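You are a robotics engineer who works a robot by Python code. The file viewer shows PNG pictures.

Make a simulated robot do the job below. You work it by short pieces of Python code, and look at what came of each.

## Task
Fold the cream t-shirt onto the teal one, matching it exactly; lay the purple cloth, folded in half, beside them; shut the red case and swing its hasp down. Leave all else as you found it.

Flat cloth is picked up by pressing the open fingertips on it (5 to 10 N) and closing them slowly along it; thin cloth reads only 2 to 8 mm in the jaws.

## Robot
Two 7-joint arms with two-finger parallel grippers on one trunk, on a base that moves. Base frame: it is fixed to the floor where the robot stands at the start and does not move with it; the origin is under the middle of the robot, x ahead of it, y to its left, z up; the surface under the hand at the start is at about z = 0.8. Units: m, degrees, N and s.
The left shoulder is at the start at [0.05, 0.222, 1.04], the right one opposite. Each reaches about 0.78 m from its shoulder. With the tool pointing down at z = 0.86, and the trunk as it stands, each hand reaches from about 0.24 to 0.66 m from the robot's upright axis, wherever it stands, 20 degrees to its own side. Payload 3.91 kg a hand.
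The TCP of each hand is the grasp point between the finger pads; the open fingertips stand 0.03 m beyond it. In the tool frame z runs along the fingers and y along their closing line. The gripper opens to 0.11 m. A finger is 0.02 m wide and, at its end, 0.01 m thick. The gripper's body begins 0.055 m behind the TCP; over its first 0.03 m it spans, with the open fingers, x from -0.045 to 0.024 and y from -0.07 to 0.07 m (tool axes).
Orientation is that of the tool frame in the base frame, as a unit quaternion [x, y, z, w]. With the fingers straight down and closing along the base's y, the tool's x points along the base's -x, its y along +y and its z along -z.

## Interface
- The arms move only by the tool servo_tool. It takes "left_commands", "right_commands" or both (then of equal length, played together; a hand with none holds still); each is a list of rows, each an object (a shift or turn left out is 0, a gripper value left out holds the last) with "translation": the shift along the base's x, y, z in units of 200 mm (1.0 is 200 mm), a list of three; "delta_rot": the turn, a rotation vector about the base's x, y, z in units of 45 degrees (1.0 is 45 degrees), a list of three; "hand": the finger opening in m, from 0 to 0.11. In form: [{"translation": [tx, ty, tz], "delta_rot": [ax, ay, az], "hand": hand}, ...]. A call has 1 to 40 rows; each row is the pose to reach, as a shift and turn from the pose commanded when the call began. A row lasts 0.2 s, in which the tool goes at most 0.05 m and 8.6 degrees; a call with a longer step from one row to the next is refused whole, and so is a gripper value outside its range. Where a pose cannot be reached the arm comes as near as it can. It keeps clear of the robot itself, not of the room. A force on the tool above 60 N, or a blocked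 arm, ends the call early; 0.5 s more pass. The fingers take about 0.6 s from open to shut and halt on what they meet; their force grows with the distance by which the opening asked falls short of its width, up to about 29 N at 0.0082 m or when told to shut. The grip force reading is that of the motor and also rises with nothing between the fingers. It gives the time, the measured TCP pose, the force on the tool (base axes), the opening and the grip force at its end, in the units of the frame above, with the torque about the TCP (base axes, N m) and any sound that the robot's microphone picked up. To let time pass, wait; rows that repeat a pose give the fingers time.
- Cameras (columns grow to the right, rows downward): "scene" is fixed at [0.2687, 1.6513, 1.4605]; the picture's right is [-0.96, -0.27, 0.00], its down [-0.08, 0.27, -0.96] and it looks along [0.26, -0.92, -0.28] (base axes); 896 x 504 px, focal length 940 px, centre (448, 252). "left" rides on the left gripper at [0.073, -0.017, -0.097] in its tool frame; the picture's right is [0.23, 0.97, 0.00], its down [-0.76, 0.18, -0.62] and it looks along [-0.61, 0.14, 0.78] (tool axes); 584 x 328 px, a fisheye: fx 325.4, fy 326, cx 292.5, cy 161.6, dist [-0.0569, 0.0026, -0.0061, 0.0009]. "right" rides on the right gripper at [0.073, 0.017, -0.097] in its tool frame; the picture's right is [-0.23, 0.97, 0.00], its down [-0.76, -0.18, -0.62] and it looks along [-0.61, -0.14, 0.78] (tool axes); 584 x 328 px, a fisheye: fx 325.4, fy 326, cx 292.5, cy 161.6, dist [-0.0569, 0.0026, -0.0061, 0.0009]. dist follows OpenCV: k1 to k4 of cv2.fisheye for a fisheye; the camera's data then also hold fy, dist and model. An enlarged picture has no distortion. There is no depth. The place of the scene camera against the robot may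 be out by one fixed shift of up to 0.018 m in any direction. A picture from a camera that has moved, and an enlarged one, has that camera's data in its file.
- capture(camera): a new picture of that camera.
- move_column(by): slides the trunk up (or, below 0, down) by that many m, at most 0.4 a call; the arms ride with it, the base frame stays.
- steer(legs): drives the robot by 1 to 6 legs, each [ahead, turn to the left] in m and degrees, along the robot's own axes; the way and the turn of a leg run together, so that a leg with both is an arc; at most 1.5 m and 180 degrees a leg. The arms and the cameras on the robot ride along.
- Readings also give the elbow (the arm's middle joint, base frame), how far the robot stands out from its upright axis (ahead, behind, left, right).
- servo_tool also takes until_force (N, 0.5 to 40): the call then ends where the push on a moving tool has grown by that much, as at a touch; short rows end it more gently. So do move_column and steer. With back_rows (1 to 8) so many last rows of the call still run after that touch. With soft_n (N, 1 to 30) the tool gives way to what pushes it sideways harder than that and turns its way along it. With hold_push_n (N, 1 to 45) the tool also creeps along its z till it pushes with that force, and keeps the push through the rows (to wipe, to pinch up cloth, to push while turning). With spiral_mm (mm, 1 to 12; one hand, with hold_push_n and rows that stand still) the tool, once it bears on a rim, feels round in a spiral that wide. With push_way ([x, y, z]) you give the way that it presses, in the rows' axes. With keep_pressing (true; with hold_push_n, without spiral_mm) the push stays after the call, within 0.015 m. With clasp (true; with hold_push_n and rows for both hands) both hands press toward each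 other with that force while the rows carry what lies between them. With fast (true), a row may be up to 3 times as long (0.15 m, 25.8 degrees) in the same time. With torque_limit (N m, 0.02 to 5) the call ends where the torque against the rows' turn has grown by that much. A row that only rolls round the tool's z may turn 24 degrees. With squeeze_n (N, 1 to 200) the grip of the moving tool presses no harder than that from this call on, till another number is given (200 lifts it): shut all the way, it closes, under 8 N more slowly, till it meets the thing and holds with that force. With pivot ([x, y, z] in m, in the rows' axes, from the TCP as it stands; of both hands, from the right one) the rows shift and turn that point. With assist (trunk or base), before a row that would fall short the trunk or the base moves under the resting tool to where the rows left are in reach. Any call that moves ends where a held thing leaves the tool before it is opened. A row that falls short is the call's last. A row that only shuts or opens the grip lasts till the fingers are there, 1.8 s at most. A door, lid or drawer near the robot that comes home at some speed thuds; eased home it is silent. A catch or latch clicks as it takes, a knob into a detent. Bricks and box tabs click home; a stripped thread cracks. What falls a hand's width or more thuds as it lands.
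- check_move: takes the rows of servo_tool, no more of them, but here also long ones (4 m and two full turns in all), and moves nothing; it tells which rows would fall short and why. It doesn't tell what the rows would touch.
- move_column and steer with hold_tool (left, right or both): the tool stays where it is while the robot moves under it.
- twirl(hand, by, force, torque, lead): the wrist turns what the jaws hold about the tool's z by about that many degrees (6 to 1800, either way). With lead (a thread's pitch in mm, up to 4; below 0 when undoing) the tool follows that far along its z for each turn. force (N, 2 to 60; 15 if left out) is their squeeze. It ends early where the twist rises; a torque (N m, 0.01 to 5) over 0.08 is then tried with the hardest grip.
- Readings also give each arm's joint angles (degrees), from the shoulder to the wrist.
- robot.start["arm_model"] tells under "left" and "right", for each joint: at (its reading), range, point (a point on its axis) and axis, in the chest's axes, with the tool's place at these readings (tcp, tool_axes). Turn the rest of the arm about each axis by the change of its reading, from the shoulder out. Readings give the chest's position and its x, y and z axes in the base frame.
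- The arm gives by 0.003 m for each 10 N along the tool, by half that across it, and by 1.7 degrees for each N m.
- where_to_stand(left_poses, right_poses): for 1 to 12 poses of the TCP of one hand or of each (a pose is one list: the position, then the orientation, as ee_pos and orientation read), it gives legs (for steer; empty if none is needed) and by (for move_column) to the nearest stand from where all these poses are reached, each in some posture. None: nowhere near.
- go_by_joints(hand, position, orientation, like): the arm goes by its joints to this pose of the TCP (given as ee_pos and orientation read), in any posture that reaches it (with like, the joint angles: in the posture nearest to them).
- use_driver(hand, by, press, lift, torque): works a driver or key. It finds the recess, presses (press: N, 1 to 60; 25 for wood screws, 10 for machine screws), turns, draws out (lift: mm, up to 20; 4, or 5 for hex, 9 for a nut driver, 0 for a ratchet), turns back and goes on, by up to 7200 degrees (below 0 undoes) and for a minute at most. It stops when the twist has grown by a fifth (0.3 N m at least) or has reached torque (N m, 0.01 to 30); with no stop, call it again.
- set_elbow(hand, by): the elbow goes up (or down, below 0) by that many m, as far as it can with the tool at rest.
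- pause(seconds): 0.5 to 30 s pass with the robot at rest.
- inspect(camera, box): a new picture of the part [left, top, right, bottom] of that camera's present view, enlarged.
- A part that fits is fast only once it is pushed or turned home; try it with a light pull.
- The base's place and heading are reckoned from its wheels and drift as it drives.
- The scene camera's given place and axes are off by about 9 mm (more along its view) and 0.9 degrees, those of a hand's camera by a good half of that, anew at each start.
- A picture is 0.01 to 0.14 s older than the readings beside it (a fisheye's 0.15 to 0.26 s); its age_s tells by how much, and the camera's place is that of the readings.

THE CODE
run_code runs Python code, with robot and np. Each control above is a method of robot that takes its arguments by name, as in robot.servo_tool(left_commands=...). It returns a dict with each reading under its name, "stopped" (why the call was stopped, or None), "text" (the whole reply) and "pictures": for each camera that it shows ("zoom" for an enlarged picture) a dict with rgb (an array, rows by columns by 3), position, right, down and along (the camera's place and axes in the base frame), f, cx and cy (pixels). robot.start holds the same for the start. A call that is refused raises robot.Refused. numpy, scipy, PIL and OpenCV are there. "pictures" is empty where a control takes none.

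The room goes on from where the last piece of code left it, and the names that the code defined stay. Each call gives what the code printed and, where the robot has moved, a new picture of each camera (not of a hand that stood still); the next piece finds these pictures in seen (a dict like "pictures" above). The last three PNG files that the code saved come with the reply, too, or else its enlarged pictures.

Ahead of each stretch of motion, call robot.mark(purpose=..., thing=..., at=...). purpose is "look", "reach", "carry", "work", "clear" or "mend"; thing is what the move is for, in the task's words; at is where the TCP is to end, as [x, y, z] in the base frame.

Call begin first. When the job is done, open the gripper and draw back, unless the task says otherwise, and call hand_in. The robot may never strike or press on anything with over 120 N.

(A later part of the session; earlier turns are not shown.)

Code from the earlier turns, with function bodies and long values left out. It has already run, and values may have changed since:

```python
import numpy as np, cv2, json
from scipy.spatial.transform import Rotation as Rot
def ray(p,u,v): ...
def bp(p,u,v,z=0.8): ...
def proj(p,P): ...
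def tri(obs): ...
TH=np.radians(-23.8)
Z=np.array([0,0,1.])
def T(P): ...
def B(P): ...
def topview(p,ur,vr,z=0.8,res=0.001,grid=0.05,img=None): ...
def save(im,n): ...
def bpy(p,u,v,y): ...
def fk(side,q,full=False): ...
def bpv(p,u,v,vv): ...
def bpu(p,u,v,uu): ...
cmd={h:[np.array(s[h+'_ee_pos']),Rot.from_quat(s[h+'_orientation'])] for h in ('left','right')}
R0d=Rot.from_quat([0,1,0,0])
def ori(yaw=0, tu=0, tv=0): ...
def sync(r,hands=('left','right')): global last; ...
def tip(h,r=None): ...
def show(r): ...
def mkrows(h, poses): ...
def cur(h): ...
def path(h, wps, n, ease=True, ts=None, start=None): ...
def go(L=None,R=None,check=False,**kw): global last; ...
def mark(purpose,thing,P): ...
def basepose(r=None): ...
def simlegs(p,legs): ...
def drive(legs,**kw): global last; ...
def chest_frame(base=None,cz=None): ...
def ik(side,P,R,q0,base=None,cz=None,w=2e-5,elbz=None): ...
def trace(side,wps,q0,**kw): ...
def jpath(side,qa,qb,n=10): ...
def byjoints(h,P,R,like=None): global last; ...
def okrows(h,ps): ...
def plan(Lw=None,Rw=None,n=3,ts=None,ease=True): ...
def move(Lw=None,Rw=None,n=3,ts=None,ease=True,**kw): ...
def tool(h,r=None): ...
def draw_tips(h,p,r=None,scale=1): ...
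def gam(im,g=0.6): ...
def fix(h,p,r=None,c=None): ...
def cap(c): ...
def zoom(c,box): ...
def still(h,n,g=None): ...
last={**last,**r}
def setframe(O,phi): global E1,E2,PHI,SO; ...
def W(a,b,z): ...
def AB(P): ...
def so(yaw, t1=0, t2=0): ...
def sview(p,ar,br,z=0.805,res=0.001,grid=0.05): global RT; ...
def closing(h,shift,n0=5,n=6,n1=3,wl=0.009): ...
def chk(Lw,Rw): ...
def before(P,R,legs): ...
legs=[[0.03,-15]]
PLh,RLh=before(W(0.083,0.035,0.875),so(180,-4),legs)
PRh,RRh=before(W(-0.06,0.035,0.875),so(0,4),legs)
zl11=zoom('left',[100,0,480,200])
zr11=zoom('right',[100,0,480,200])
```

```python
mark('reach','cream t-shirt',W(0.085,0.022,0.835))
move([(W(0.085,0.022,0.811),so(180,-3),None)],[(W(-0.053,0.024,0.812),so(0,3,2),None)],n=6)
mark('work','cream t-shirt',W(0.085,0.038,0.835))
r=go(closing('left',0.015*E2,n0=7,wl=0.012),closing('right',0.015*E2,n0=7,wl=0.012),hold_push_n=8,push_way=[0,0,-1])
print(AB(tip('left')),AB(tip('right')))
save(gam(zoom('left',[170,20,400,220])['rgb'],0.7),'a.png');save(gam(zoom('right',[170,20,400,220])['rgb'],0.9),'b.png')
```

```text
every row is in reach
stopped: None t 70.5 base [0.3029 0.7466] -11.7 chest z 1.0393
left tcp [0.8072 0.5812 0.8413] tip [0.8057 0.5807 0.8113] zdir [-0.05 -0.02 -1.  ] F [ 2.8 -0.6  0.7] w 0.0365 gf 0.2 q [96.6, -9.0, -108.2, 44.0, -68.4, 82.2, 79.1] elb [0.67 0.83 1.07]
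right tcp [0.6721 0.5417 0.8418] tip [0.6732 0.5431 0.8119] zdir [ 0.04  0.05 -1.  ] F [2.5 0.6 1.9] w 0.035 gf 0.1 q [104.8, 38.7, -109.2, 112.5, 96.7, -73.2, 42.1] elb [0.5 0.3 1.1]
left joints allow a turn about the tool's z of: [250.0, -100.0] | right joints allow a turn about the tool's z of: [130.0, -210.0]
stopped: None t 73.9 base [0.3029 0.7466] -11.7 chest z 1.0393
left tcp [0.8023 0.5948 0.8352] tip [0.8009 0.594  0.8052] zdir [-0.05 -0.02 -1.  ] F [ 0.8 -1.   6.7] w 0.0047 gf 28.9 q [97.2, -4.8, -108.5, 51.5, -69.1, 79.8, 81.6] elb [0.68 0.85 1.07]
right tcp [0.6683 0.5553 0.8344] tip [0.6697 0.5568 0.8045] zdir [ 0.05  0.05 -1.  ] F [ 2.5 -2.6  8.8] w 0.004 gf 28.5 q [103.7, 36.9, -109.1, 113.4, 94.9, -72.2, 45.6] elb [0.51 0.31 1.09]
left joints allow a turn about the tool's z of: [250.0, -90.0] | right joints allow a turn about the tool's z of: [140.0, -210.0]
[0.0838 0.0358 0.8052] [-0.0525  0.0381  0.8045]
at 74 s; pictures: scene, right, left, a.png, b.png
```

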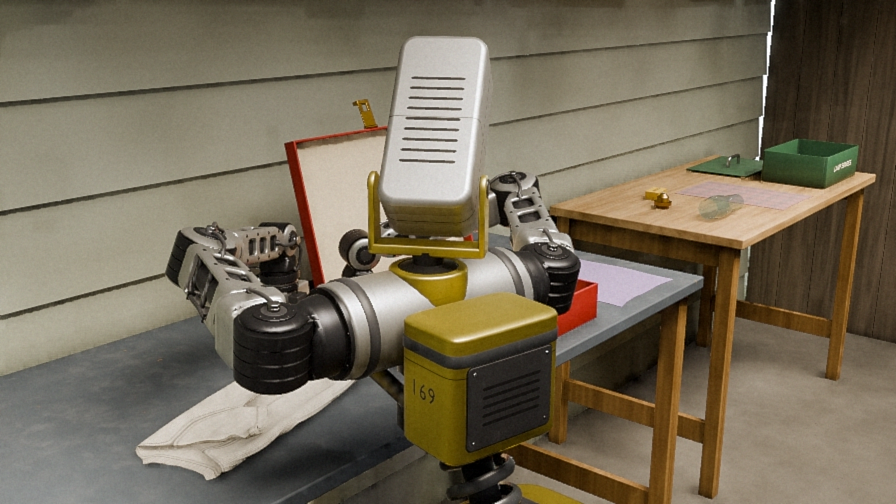

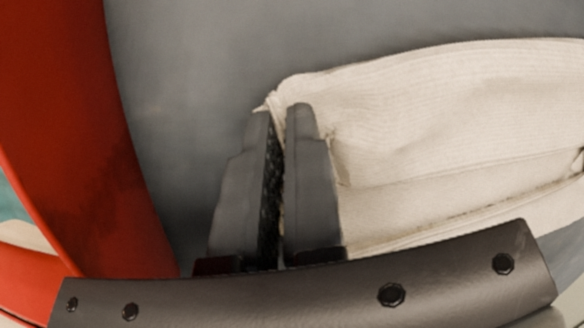

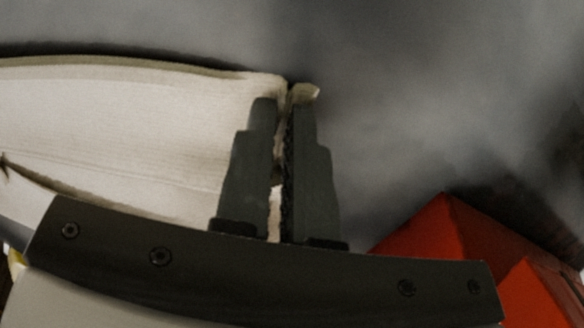

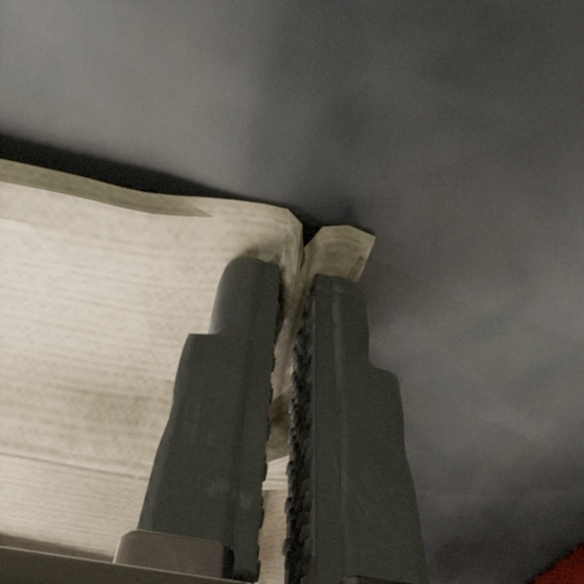

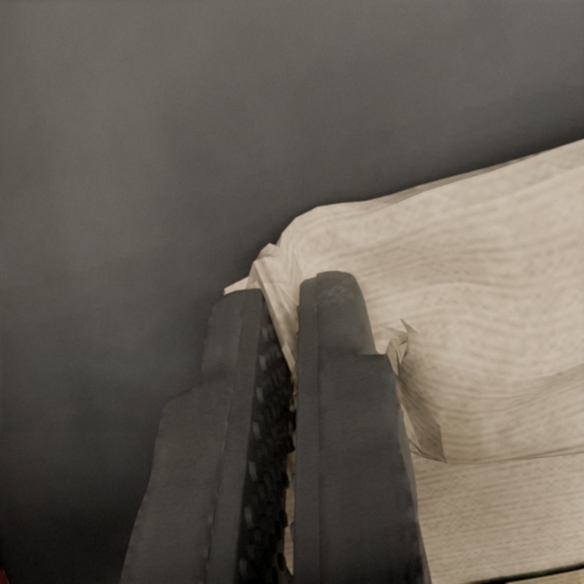

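```python
sync(last)
def hemarc(f):
    th=np.pi*f;b0,b1=0.037,0.383;c=(b0+b1)/2;rho=(b1-b0)/2
    b=c-rho*np.cos(th);z=0.810+0.02*f+0.85*rho*np.sin(th)
    return (W(0.0845,b,z),so(180,-3,0),None),(W(-0.053,b+0.001,z),so(0,3,0),None)
fs=np.linspace(0,0.5,6)[1:]
mark('work','cream t-shirt',W(0.0845,0.383,0.86))
move([hemarc(f)[0] for f in fs],[hemarc(f)[1] for f in fs],n=12,ts=list(range(1,6)))
save(zoom('scene',[100,250,400,504])['rgb'],'a.png')
drive([[-0.02,15]],hold_tool='both')
print(AB(tip('left')),AB(tip('right')))
save(zoom('scene',[100,250,400,504])['rgb'],'b.png')
```

```text
every row is in reach
stopped: None t 76.7 base [0.3029 0.7466] -11.7 chest z 1.0389
left tcp [0.7528 0.7623 0.9939] tip [0.7512 0.7622 0.9639] zdir [-0.05 -0.   -1.  ] F [ 0.6 -0.3 -0.3] w 0.0046 gf 29.6 q [118.5, 29.7, -101.5, 92.1, -62.4, 93.0, 89.2] elb [0.66 1.03 1.16]
right tcp [0.617  0.7226 0.9942] tip [0.6183 0.7231 0.9642] zdir [ 0.05  0.02 -1.  ] F [ 2.6 -2.   1. ] w 0.0036 gf 29.3 q [121.5, 9.5, -91.6, 104.4, 118.7, -84.8, 64.8] elb [0.55 0.44 1.19]
left joints allow a turn about the tool's z of: [260.0, -100.0] | right joints allow a turn about the tool's z of: [130.0, -240.0]
stopped: None t 80.0 base [0.2837 0.7492] 3.2 chest z 1.0392
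left tcp [0.7541 0.7636 0.9934] tip [0.7526 0.7634 0.9634] zdir [-0.05 -0.01 -1.  ] F [-1.  -0.3  1.5] w 0.0046 gf 29.1 q [113.6, 5.7, -98.3, 67.6, -63.4, 94.9, 75.2] elb [0.59 1.   1.16]
right tcp [0.6182 0.7232 0.9943] tip [0.6196 0.7238 0.9643] zdir [ 0.05  0.02 -1.  ] F [1.4 0.8 0.8] w 0.0036 gf 29.6 q [123.2, 25.6, -95.5, 113.3, 118.4, -85.7, 71.9] elb [0.59 0.43 1.19]
stands out: [0.57, 0.29, 0.3, 0.39]
[0.0865 0.2119 0.9634] [-0.0522  0.2124  0.9643]
at 80 s; pictures: scene, right, left, a.png, b.png
```

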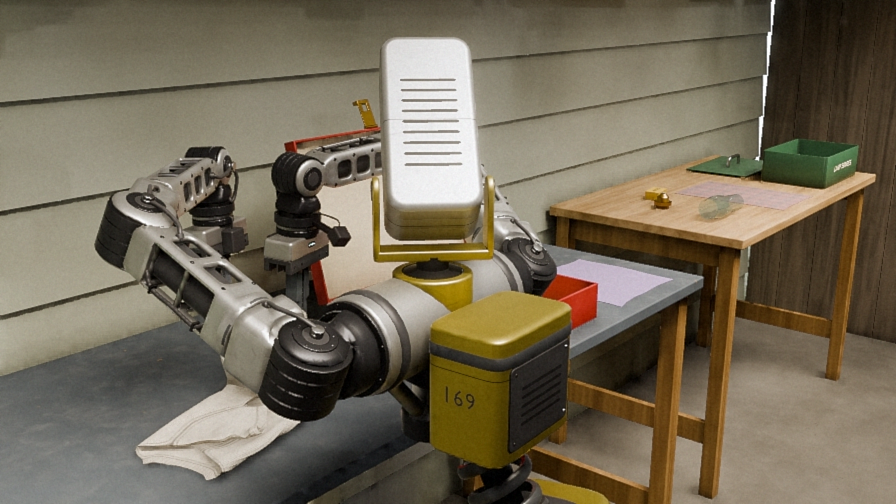

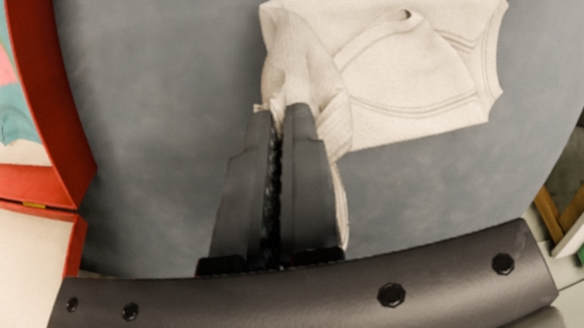

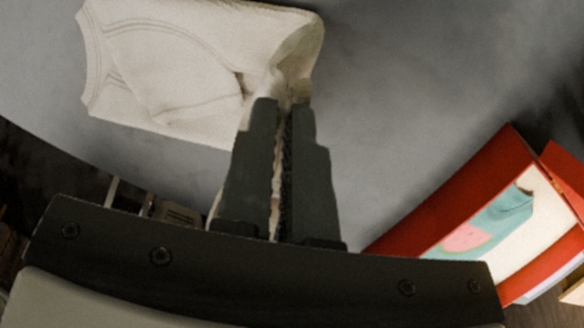

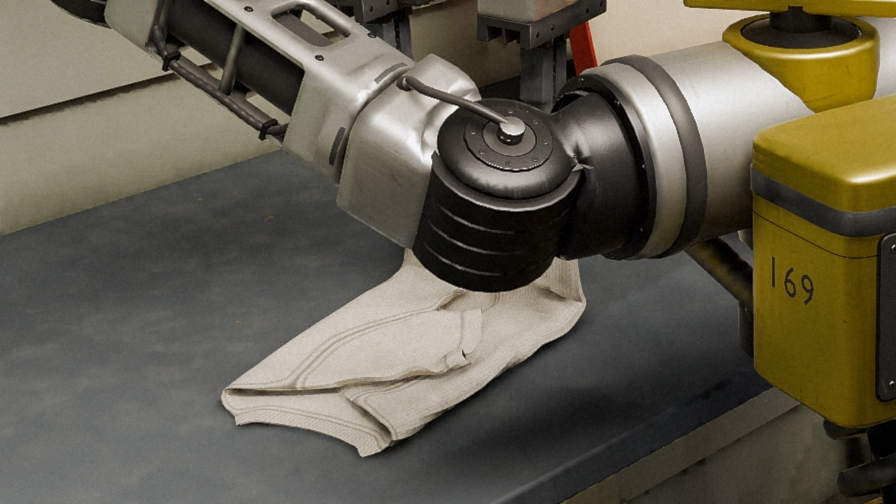

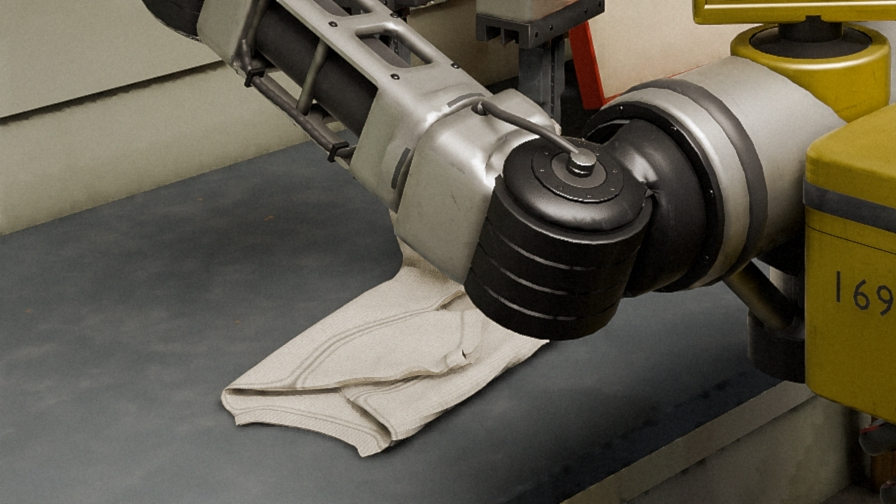

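```python
zl12=zoom('left',[50,0,350,160]);zr12=zoom('right',[240,0,540,160])
save(np.vstack([sview(p,(-0.12,0.14),(0.12,0.5),0.805,0.0005,0.02) for p in (zl12,zr12)]),'b.png')
```

```text
at 80 s; pictures: b.png
```

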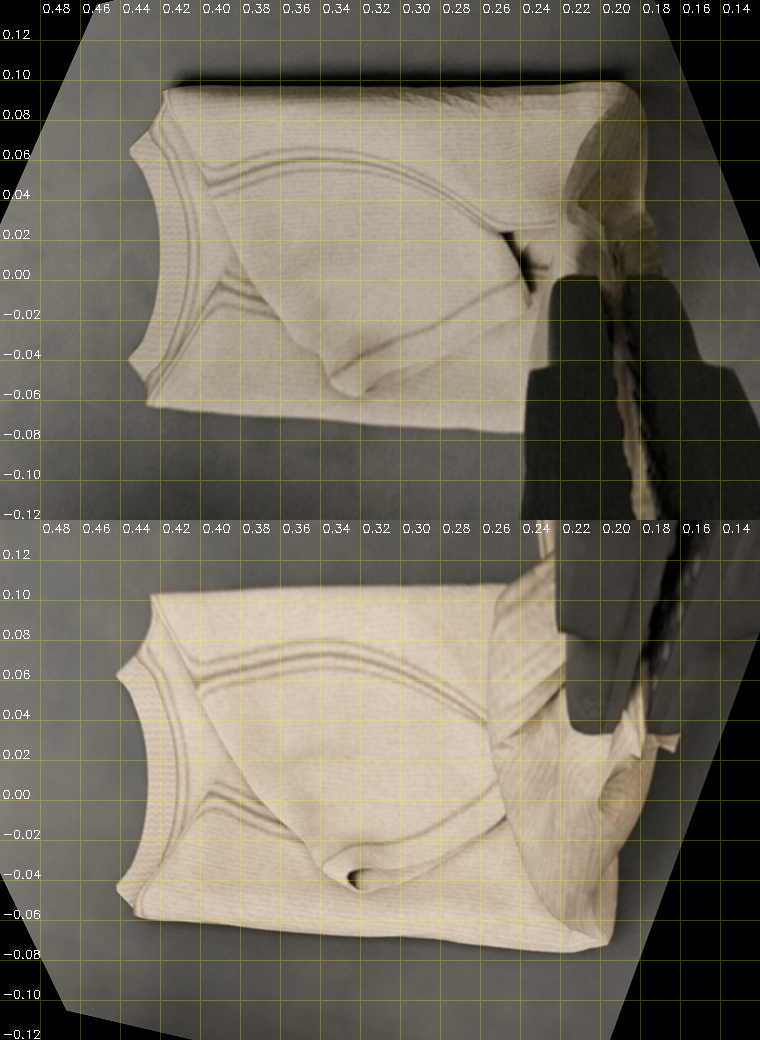

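```python
sync(last)
fs=np.linspace(0.5,1,6)[1:]
Lw=[hemarc(f)[0] for f in fs];Rw=[hemarc(f)[1] for f in fs]
Lw[-1]=(W(0.0845,0.383,0.828),so(180,-3,-6),None);Rw[-1]=(W(-0.053,0.385,0.828),so(0,3,-6),None)
move(Lw,Rw,n=14,ts=list(range(1,6)))
print(AB(tip('left')),AB(tip('right')))
save(zoom('scene',[100,350,340,504])['rgb'],'a.png')
zl13=zoom('left',[100,0,584,200]);zr13=zoom('right',[0,0,480,200])
save(np.hstack([sview(p,(-0.12,0.14),(0.17,0.48),0.81,0.0005,0.02) for p in (zl13,zr13)]),'b.png')
```

```text
every row is in reach
stopped: None t 83.3 base [0.2837 0.7492] 3.2 chest z 1.0387
left tcp [0.7016 0.9304 0.8581] tip [0.701  0.9268 0.8283] zdir [-0.02 -0.12 -0.99] F [ 0.4 -1.5  0.9] w 0.0046 gf 29.1 q [104.3, 44.3, -106.6, 106.1, -77.2, 76.0, 72.2] elb [0.53 1.18 1.09]
right tcp [0.5663 0.8912 0.8578] tip [0.5688 0.8889 0.828 ] zdir [ 0.08 -0.08 -0.99] F [ 2.3 -0.1  1.4] w 0.0036 gf 29.0 q [114.3, -15.4, -106.1, 94.0, 110.1, -73.0, 88.9] elb [0.6  0.64 1.15]
left joints allow a turn about the tool's z of: [240.0, -100.0] | right joints allow a turn about the tool's z of: [90.0, -260.0]
[0.0844 0.3833 0.8283] [-0.0532  0.3852  0.828 ]
at 83 s; pictures: scene, right, left, a.png, b.png
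```

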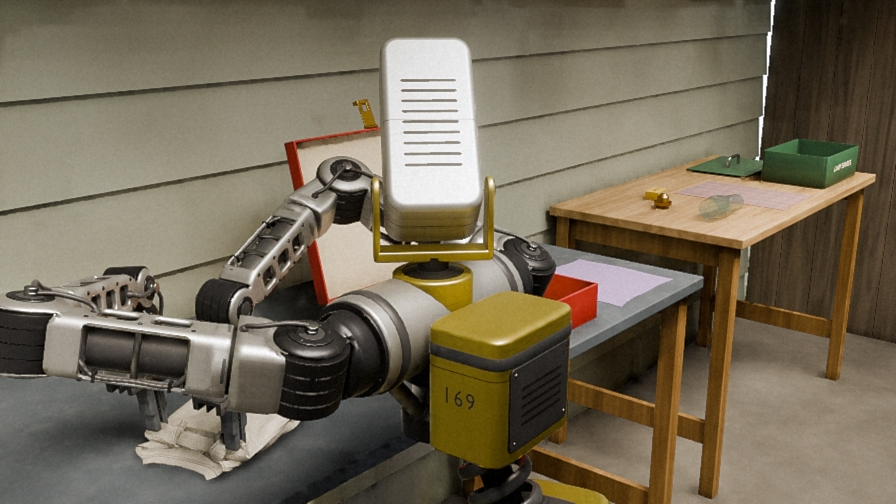

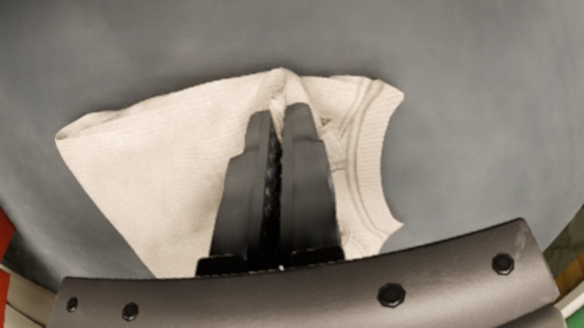

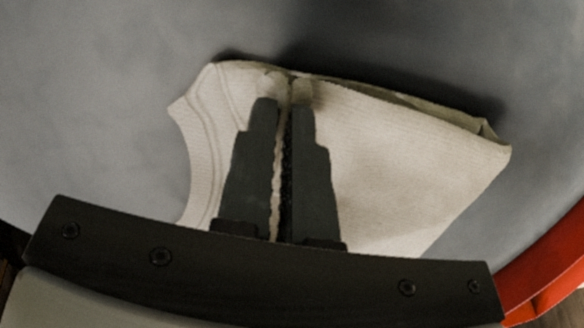

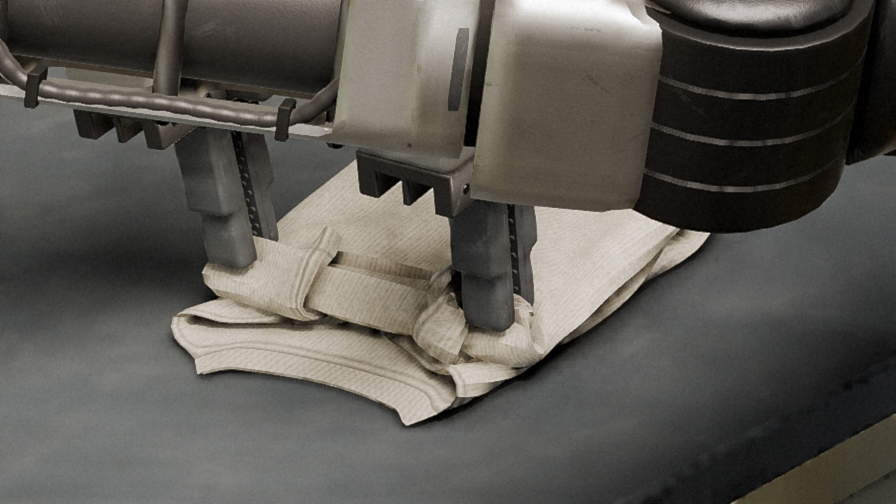

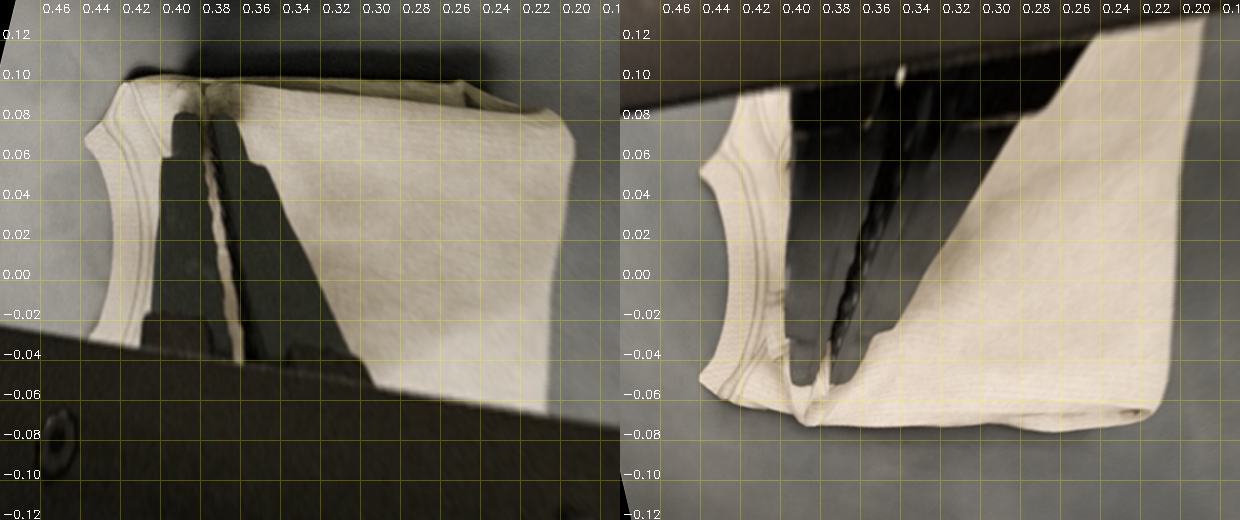

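```python
mark('clear','cream t-shirt',W(0.0845,0.42,0.89))
def sw(a,y,l): return [(W(a,0.400,0.832),so(y,l,-2),0.034),(W(a,0.422,0.830),so(y,l,2),None),(W(a,0.448,0.831),so(y,l,5),None),(W(a,0.43,0.865),so(y,l,2),0.05)]
move(sw(0.0845,180,-3),sw(-0.053,0,3),n=15,ts=[1.3,2.3,3.3,4.5])
print(AB(tip('left')),AB(tip('right')))
save(zoom('scene',[100,350,340,504])['rgb'],'a.png')
zl13=zoom('left',[150,0,584,200]);zr13=zoom('right',[0,0,430,200])
save(np.hstack([sview(p,(-0.12,0.14),(0.17,0.48),0.815,0.0005,0.02) for p in (zl13,zr13)]),'b.png')
```

```text
every row is in reach
stopped: None t 86.9 base [0.2836 0.7492] 3.2 chest z 1.0398
left tcp [0.6894 0.9705 0.8951] tip [0.6875 0.9711 0.8652] zdir [-0.06  0.02 -1.  ] F [1.  0.4 0. ] w 0.0498 gf 0.1 q [109.7, 46.8, -106.4, 106.7, -75.5, 87.5, 70.9] elb [0.52 1.19 1.11]
right tcp [0.5542 0.9304 0.8951] tip [0.5555 0.9319 0.8652] zdir [ 0.04  0.05 -1.  ] F [ 2.1 -0.2  1.5] w 0.05 gf 0.1 q [115.0, -16.2, -99.8, 90.2, 111.6, -72.0, 88.0] elb [0.6  0.65 1.16]
left joints allow a turn about the tool's z of: [240.0, -100.0] | right joints allow a turn about the tool's z of: [90.0, -260.0]
[0.0843 0.4296 0.8652] [-0.0535  0.4302  0.8652]
at 87 s; pictures: scene, right, left, a.png, b.png
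```

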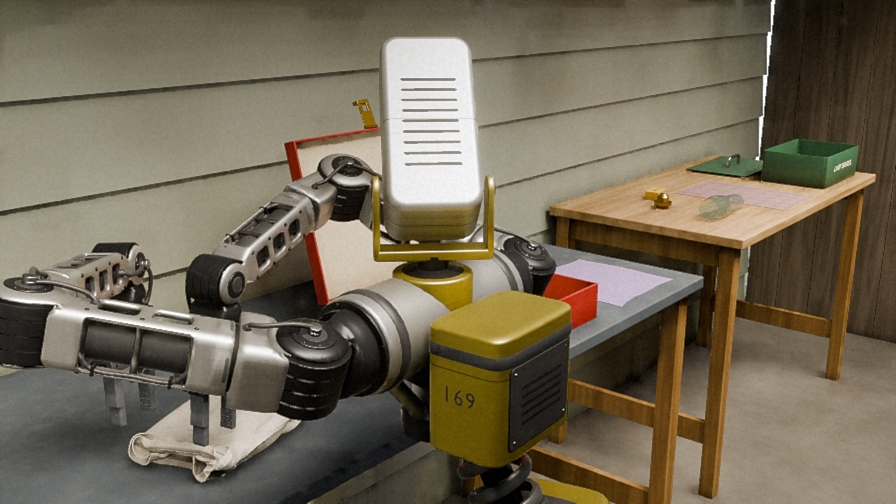

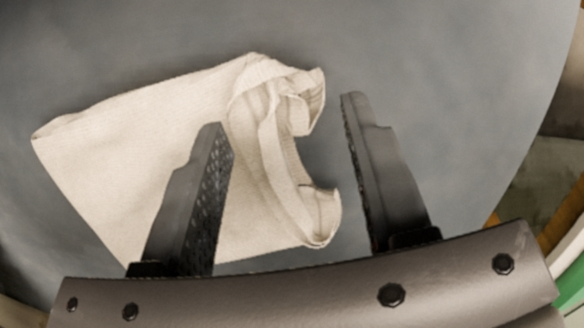

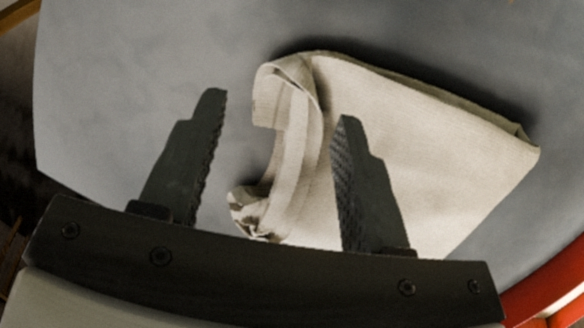

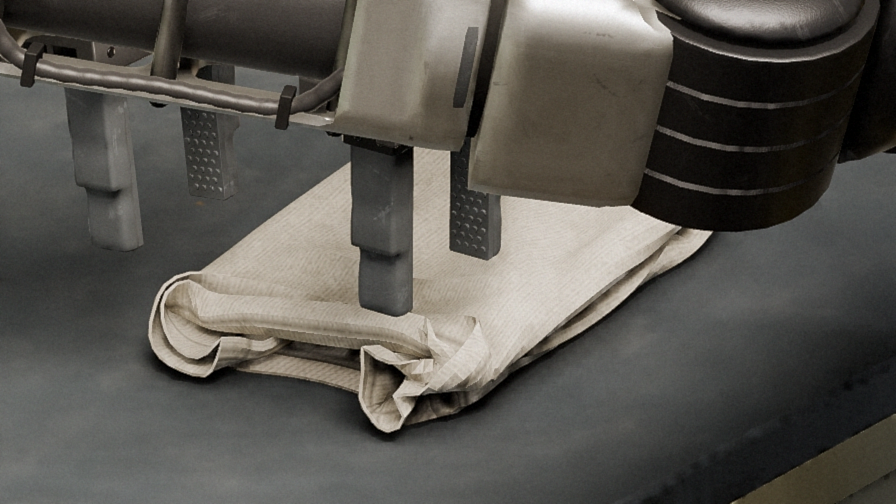

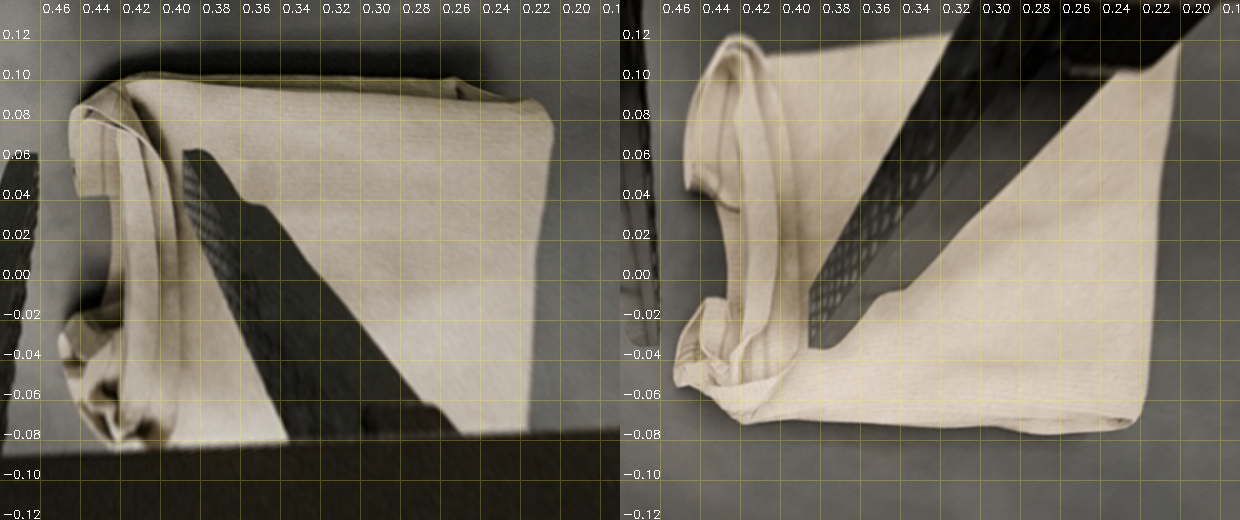

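```python
zsA=zoom('scene',[120,420,250,490]);save(zsA['rgb'],'a.png')
zlA=zoom('left',[190,40,380,250]);save(gam(zlA['rgb'],0.7),'b.png')
zrA=zoom('right',[190,40,380,260]);save(zrA['rgb'],'c.png')
```

```text
at 87 s; pictures: a.png, b.png, c.png
```

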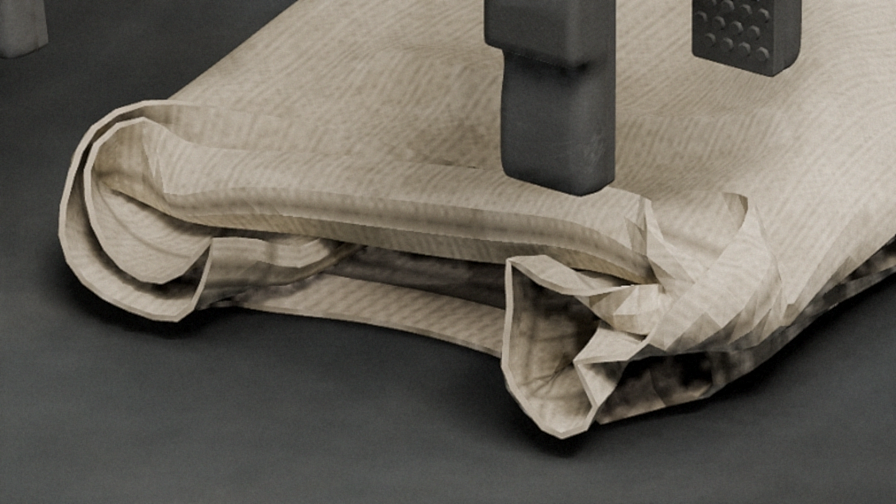

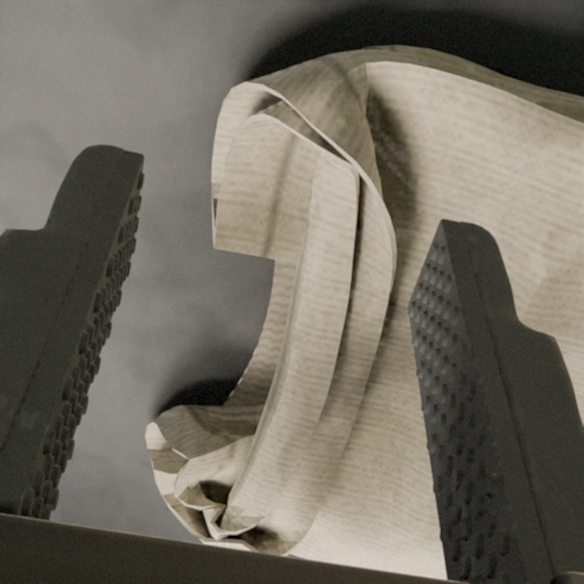

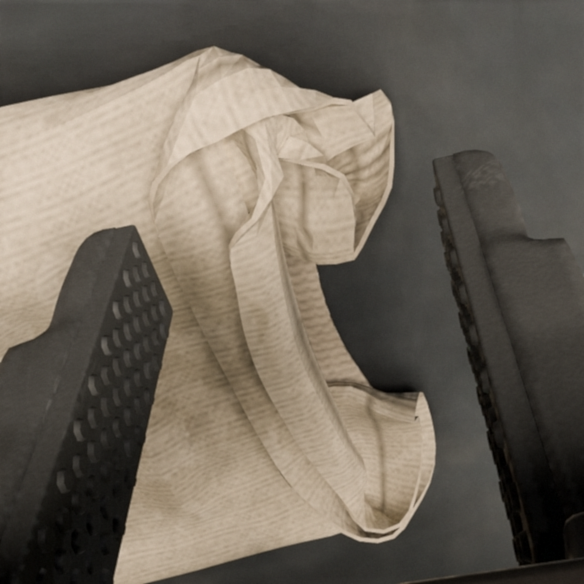

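```python
mark('reach','cream t-shirt',W(0.018,0.30,0.842))
move([([0.70,1.00,0.90],so(175,0),None),([0.68,1.03,0.95],so(165,0),0.08)],[(W(0.0,0.34,0.868),so(0,0),0.07),(W(0.018,0.30,0.828),so(0,0),0.07)],n=8,ts=[1.3,2])
r=go(None,still('right',9),hold_push_n=5,push_way=[0,0,-1])
print(AB(tip('right')))
```

```text
every row is in reach
stopped: None t 89.0 base [0.2837 0.7492] 3.2 chest z 1.04
left tcp [0.6799 1.0301 0.9801] tip [0.6799 1.0301 0.9501] zdir [-0.  0. -1.] F [ 1.  -0.6  0.7] w 0.0798 gf 0.0 q [117.8, 56.9, -100.2, 105.8, -71.9, 98.7, 47.6] elb [0.47 1.22 1.12]
right tcp [0.6614 0.8277 0.8573] tip [0.6614 0.8278 0.8273] zdir [-0.  0. -1.] F [ 2.  -0.4  1.9] w 0.0699 gf 0.0 q [107.7, 2.6, -107.7, 92.6, 107.8, -72.9, 71.1] elb [0.63 0.55 1.12]
left joints allow a turn about the tool's z of: [220.0, -130.0] | right joints allow a turn about the tool's z of: [130.0, -240.0]
stopped: None t 90.9 base [0.2837 0.7492] 3.2 chest z 1.04
left tcp [0.68 1.03 0.98] tip [0.6799 1.03   0.95  ] zdir [-0.  0. -1.] F [ 1.  -0.6  0.7] w 0.0798 gf 0.1 q [117.8, 56.8, -100.2, 105.8, -71.9, 98.8, 47.7] elb [0.47 1.22 1.12]
right tcp [0.6612 0.8277 0.8519] tip [0.6612 0.8279 0.8219] zdir [ 0.  0. -1.] F [0.9 0.5 2.1] w 0.0699 gf 0.0 q [107.2, 2.5, -108.1, 92.7, 107.2, -72.4, 71.4] elb [0.63 0.55 1.12]
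right joints allow a turn about the tool's z of: [130.0, -240.0]
[0.0177 0.3    0.8219]
at 91 s; pictures: scene, right, left
```

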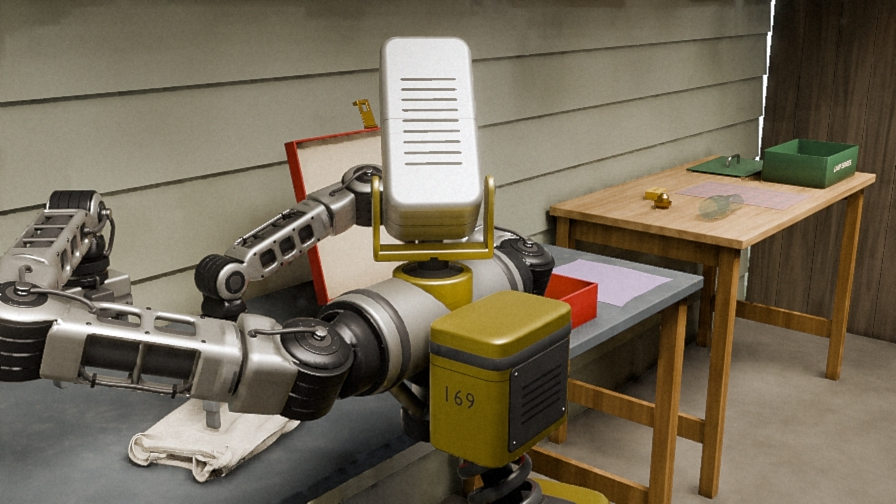

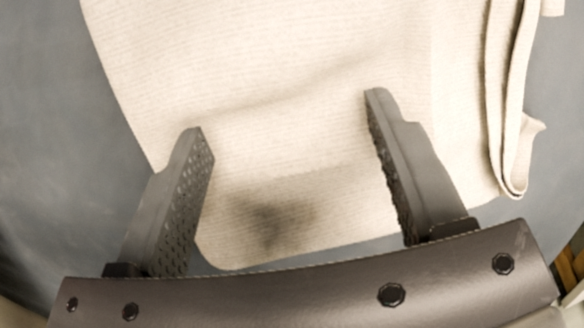

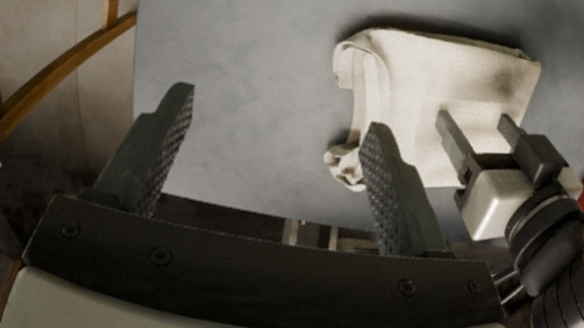

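```python
sync(last)
mark('carry','cream t-shirt',[0.535,0.72,0.84])
P0=cur('right')[0]
r=go(None,[(P0+[0,0,-0.003*i],cmd['right'][1],None) for i in range(1,7)],until_force=5)
z=tip('right')[2];print(z)
```

```text
stopped: stopped in row 6 (right hand): the force on the tool changed by as much as was asked; the commanded pose now lies on the row's line, as far along as the tool got t 92.8 base [0.2837 0.7492] 3.2 chest z 1.0399
left tcp [0.6798 1.03   0.98  ] tip [0.6797 1.03   0.95  ] zdir [-0.  0. -1.] F [ 1.  -0.7  0.6] w 0.0798 gf 0.0 q [117.8, 56.8, -100.2, 105.8, -71.9, 98.8, 47.7] elb [0.47 1.22 1.12]
right tcp [0.6616 0.8278 0.8397] tip [0.6616 0.8279 0.8097] zdir [ 0.  0. -1.] F [ 1.  -0.2  6. ] w 0.0697 gf 0.1 q [105.8, 2.2, -108.9, 92.5, 105.8, -71.5, 71.8] elb [0.63 0.55 1.12]
right joints allow a turn about the tool's z of: [130.0, -240.0] | stopped in row 6 (right hand): the force on the tool changed by as much as was asked; the commanded pose now lies on the row's line, as far along as the tool got
0.8097003000066001
at 93 s; pictures: scene, right
```

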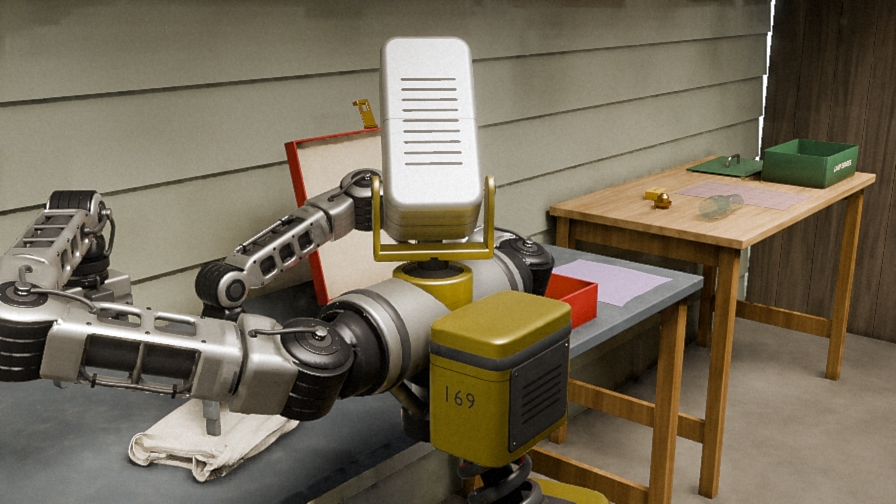

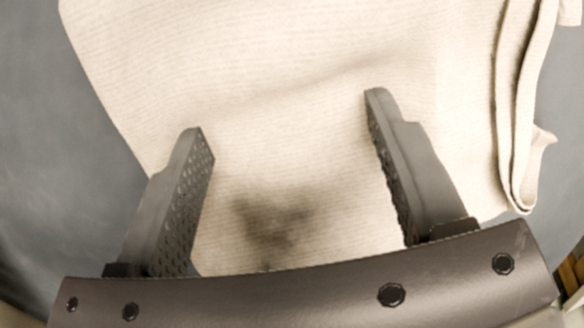

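```python
z=0.8097
move(None,[([0.615,0.76,z],ori(68),None),([0.537,0.72,z],ori(90),None)],n=22,ts=[2,3])
zl14=zoom('left',[200,0,584,328]);zr14=zoom('right',[0,0,584,250]);zs14=zoom('scene',[180,380,420,504])
save(np.hstack([topview(p,(0.36,0.66),(0.58,0.86),0.812,0.0006,0.02) for p in (zl14,zr14)]),'b.png');save(zs14['rgb'],'a.png')
```

```text
every row is in reach
stopped: None t 97.6 base [0.2837 0.7492] 3.2 chest z 1.0399
left tcp [0.6799 1.0301 0.98  ] tip [0.6799 1.0301 0.95  ] zdir [-0.  0. -1.] F [ 1.  -0.8  0.8] w 0.0798 gf 0.0 q [117.8, 56.8, -100.2, 105.7, -71.9, 98.8, 47.7] elb [0.47 1.22 1.12]
right tcp [0.5373 0.7208 0.8395] tip [0.5374 0.7208 0.8095] zdir [ 0. -0. -1.] F [4.  0.  5.2] w 0.0697 gf 0.1 q [107.9, 19.7, -107.0, 133.1, 95.1, -70.9, 23.2] elb [0.63 0.46 1.12]
right joints allow a turn about the tool's z of: [150.0, -190.0]
at 98 s; pictures: scene, right, b.png, a.png
```

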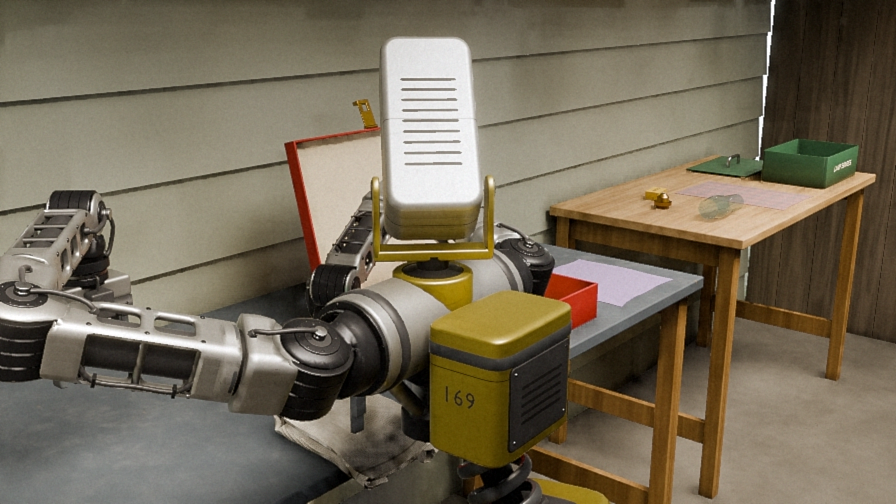

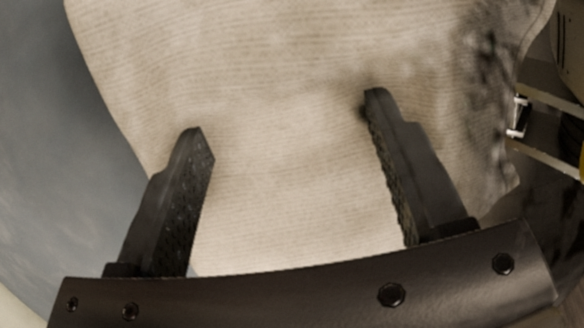

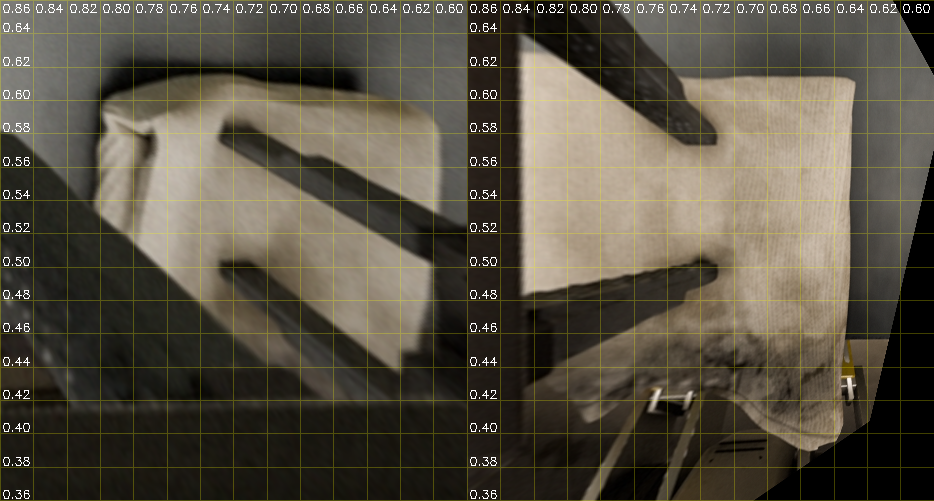

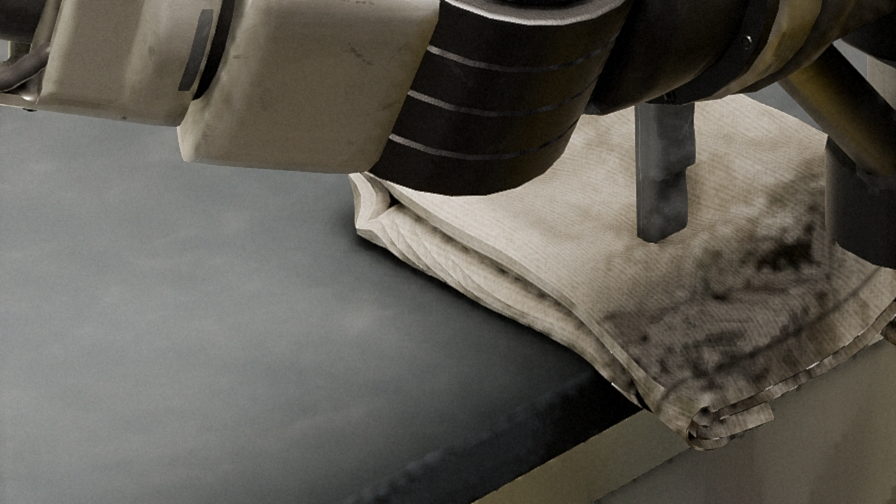

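```python
def go_ori(side,t,lean=4):
    # fingers close in the u-z plane, camera outward, wrist leaning outward
    if side=='left': return ori(0,t)*R0d.inv()*Rot.from_rotvec(Z*TH).inv()*ori(270,0,-lean)
    return ori(0,t)*R0d.inv()*Rot.from_rotvec(Z*TH).inv()*ori(90,0,lean)
print(T(go_ori('left',80).apply([0,0,1])),T(go_ori('left',80).apply([1,0,0])),T(go_ori('right',80).apply([0,0,1])),T(go_ori('right',80).apply([1,0,0])))
bG=[0.04,0.735,3.2];bP=[0.30,0.53,-28]
for side,v,v2,q0s in (('left',0.785,0.425,[[60,50,-70,120,0,-70,0],[60,50,-70,120,150,70,170]]),('right',0.655,0.295,[[60,50,-70,120,0,-70,0]])):
  for q0 in q0s:
    print(side)
    w=[([0.36,v,0.80],go_ori(side,80),0),([0.44,v,0.80],go_ori(side,80),0),([0.46,v,0.90],go_ori(side,50),0),([0.50,v,1.0],go_ori(side,20),0),([0.50,v,1.11],go_ori(side,0),0)]
    q=trace(side,w,q0,base=bG,elbz=1.0)
    w=[([0.60,v2,1.11],go_ori(side,0),0),([0.55,v2,1.03],go_ori(side,0),0),([0.66,v2,0.96],go_ori(side,-10),0),([0.715,v2,0.84],go_ori(side,-15),0)]
    q=trace(side,w,q,base=bP,elbz=1.15)
```

```text
[ 0.9824 -0.0698 -0.1732] [ 0.0687  0.9976 -0.0121] [ 0.9824  0.0698 -0.1732] [ 0.0687 -0.9976 -0.0121]
left
[0.36  0.785 0.8  ] [  44.   22. -115.  134.  -49. -113.   -0.] err 0.000 0.1 elb [0.26 1.06 0.83] wr [0.14 0.8  0.84]
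[0.44  0.785 0.8  ] [  77.   12. -130.  127.  -16. -113.   31.] err 0.000 0.0 elb [0.36 1.02 0.96] wr [0.22 0.8  0.84]
[0.46  0.785 0.9  ] [  82.   25.  -83.  134.   36. -103.    4.] err 0.000 0.0 elb [0.35 1.08 1.  ] wr [0.29 0.8  1.04]
[0.5   0.785 1.   ] [  90.   15.  -58.   97.   74. -113.  -20.] err 0.000 0.0 elb [0.37 1.04 1.05] wr [0.42 0.8  1.21]
[0.5   0.785 1.11 ] [ 121.    7.  -82.   56.  113. -113.  -36.] err 0.000 0.1 elb [0.33 0.99 1.2 ] wr [0.5  0.8  1.33]
[0.6   0.425 1.11 ] [ 120.   21.  -67.   97.  124. -113.   27.] err 0.000 0.0 elb [0.7  0.67 1.19] wr [0.6  0.44 1.33]
[0.55  0.425 1.03 ] [ 111.   20.  -66.  114.  120. -105.   42.] err 0.000 0.0 elb [0.72 0.65 1.15] wr [0.55 0.44 1.25]
[0.66  0.425 0.96 ] [114.  34. -93. 105. 121. -89.  10.] err 0.000 0.0 elb [0.73 0.73 1.14] wr [0.7  0.44 1.18]
[0.715 0.425 0.84 ] [ 115.   31. -122.   97.  126.  -69.  -10.] err 0.000 0.0 elb [0.73 0.71 1.14] wr [0.77 0.44 1.05]
left
[0.36  0.785 0.8  ] [  28.   26. -101.  134.  122.  100.  170.] err 0.000 0.1 elb [0.2  1.08 0.8 ] wr [0.14 0.8  0.84]
[0.44  0.785 0.8  ] [ 30.  27. -86. 127. 133.  87. 170.] err 0.000 0.1 elb [0.21 1.09 0.81] wr [0.22 0.8  0.84]
[0.46  0.785 0.9  ] [ 22. -13. -38. 134. 158. 113. 109.] err 0.000 0.0 elb [0.21 0.89 0.78] wr [0.29 0.8  1.04]
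[0.5   0.785 1.   ] [ 42. -21. -23. 112. 162. 113. 104.] err 0.062 27.2 elb [0.28 0.86 0.85] wr [0.39 0.8  1.11]
[0.5   0.785 1.11 ] [130. -21. 145.  18.  54. 113. 102.] err 0.063 5.4 elb [0.31 0.88 1.21] wr [0.56 0.83 1.34]
[0.6   0.425 1.11 ] [164. -21. 145.  81.  47. 113.  94.] err 0.147 22.9 elb [0.49 0.57 1.31] wr [0.77 0.57 1.36]
[0.55  0.425 1.03 ] [168. -21. 145. 121.  49.  97.  67.] err 0.168 36.3 elb [0.47 0.58 1.31] wr [0.73 0.66 1.2 ]
[0.66  0.425 0.96 ] [139. -21. 145.  85.  52. 102.  86.] err 0.114 23.0 elb [0.58 0.53 1.24] wr [0.85 0.53 1.16]
[0.715 0.425 0.84 ] [117. -21. 145.  73.  57.  92.  89.] err 0.074 17.1 elb [0.63 0.5  1.15] wr [0.89 0.48 1.03]
right
[0.36  0.655 0.8  ] [  39.   33. -113.  140.  -57. -113.   -0.] err 0.000 0.1 elb [0.27 0.38 0.83] wr [0.14 0.64 0.84]
[0.44  0.655 0.8  ] [  69.   29. -126.  134.  -29. -113.   23.] err 0.000 0.0 elb [0.36 0.4  0.93] wr [0.22 0.64 0.84]
[0.46  0.655 0.9  ] [  80.   38.  -80.  142.   37. -104.    4.] err 0.002 0.3 elb [0.35 0.36 1.  ] wr [0.29 0.64 1.04]
[0.5   0.655 1.   ] [  91.   30.  -58.  106.   80. -113.  -17.] err 0.000 0.0 elb [0.38 0.4  1.05] wr [0.42 0.64 1.21]
[0.5   0.655 1.11 ] [ 122.   22.  -84.   68.  116. -113.  -32.] err 0.000 0.1 elb [0.35 0.44 1.19] wr [0.5  0.64 1.33]
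[0.6   0.295 1.11 ] [ 122.   22.  -77.   84.  123. -113.  -45.] err 0.000 0.0 elb [0.4  0.12 1.19] wr [0.6  0.28 1.33]
[0.55  0.295 1.03 ] [ 114.   33.  -76.  108.  122. -105.  -35.] err 0.000 0.0 elb [0.38 0.07 1.15] wr [0.55 0.28 1.25]
[0.66  0.295 0.96 ] [ 112.   15.  -95.   78.  120. -100.  -53.] err 0.000 0.0 elb [0.45 0.13 1.15] wr [0.7  0.28 1.18]
[0.715 0.295 0.84 ] [ 110.   -3. -129.   57.  139.  -84.  -73.] err 0.000 0.0 elb [0.5  0.21 1.13] wr [0.77 0.28 1.05]
at 98 s; pictures: none, as the robot has not moved
```

```python
sync(last)
mark('clear','cream t-shirt',[0.537,0.70,0.91])
move(None,[([0.545,0.70,0.885],ori(90,8),0.08)],n=4)
zr15=zoom('right',[60,0,584,250]);save(topview(zr15,(0.36,0.66),(0.58,0.86),0.812,0.0005,0.02),'b.png')
mark('reach','cream t-shirt',[0.33,0.655,0.80])
drive([[-0.30,0]])
LEAN=8
Pl=np.array([0.35,0.79,0.83]);Rl=go_ori('left',75,LEAN)
ql,e,a,pts=ik('left',Pl,Rl,[60,30,-110,125,-20,-100,15],elbz=0.92);print(ql,e,a,pts[3],pts[5])
jpath('left',last['left_joint angles'],ql)
Rw=[([0.32,0.67,0.85],go_ori('right',45,LEAN),None),([0.36,0.652,0.79],go_ori('right',80,LEAN),None),([0.445,0.655,0.78],go_ori('right',80,LEAN),None)]
chk(None,Rw)
save(zoom('scene',[240,380,480,504])['rgb'],'a.png')
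```

```text
every row is in reach
stopped: None t 99.2 base [0.2837 0.7492] 3.2 chest z 1.0407
left tcp [0.6799 1.0301 0.98  ] tip [0.6799 1.0301 0.95  ] zdir [-0.  0. -1.] F [ 1.2 -0.7  1.1] w 0.0798 gf 0.0 q [117.8, 56.8, -100.2, 105.8, -71.9, 98.7, 47.7] elb [0.47 1.22 1.12]
right tcp [0.5401 0.6991 0.9142] tip [0.5442 0.6992 0.8845] zdir [ 0.14  0.   -0.99] F [1.8 1.6 1.5] w 0.0787 gf 0.1 q [119.3, 25.9, -98.3, 138.3, 104.2, -77.0, 22.3] elb [0.59 0.43 1.17]
right joints allow a turn about the tool's z of: [180.0, -190.0]
stopped: None t 101.3 base [-0.018   0.7312] 3.6 chest z 1.0407
left tcp [0.3801 1.0145 0.9799] tip [0.3801 1.0145 0.9499] zdir [-0.  0. -1.] F [-1.7 -0.9  0. ] w 0.0798 gf 0.1 q [117.8, 56.9, -100.2, 105.8, -71.9, 98.7, 47.7] elb [0.17 1.2  1.12]
right tcp [0.2421 0.6827 0.9137] tip [0.2462 0.6827 0.884 ] zdir [ 0.13  0.   -0.99] F [2.  0.5 1.6] w 0.0787 gf 0.0 q [119.3, 25.9, -98.4, 138.2, 104.1, -77.0, 22.3] elb [0.3  0.41 1.17]
stands out: [0.51, 0.29, 0.53, 0.4]
[  65.733    25.013  -115.2415  139.858   -24.274  -107.7614   11.225 ] 2.2922748837577566e-06 0.0004274099964062963 [0.2599 1.081  0.9189] [0.1396 0.8206 0.8864]
[0.376 1.016 0.95 ] [-0.  0. -1.] elb [0.16 1.2  1.12]
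[0.389 0.924 0.914] [ 0.04 -0.27 -0.96] elb [0.18 1.2  1.11]
[0.386 0.836 0.897] [ 0.05 -0.54 -0.84] elb [0.2  1.19 1.1 ]
[0.376 0.761 0.897] [ 0.07 -0.76 -0.65] elb [0.22 1.17 1.08]
[0.369 0.706 0.909] [ 0.13 -0.9  -0.42] elb [0.23 1.16 1.06]
[0.369 0.673 0.922] [ 0.24 -0.95 -0.2 ] elb [0.24 1.15 1.04]
[0.376 0.664 0.928] [ 0.42 -0.91 -0.05] elb [0.25 1.14 1.02]
[0.385 0.674 0.919] [ 0.61 -0.79  0.02] elb [0.26 1.13 1.  ]
[0.388 0.701 0.896] [ 0.79 -0.61 -0.02] elb [0.26 1.11 0.97]
[0.378 0.741 0.863] [ 0.91 -0.39 -0.12] elb [0.26 1.1  0.94]
[0.35 0.79 0.83] [ 0.96 -0.14 -0.26] elb [0.26 1.08 0.92]
right hand would fall short: row 1, 2, 3 (row 1: joint 4 at its end (1 is at the shoulder); short by 0.05 m and 26.0 degrees; another posture of the arm reaches the last pose; with assist the robot looks for a place from which the rows are in reach)
at 101 s; pictures: scene, right, left, b.png, a.png
```

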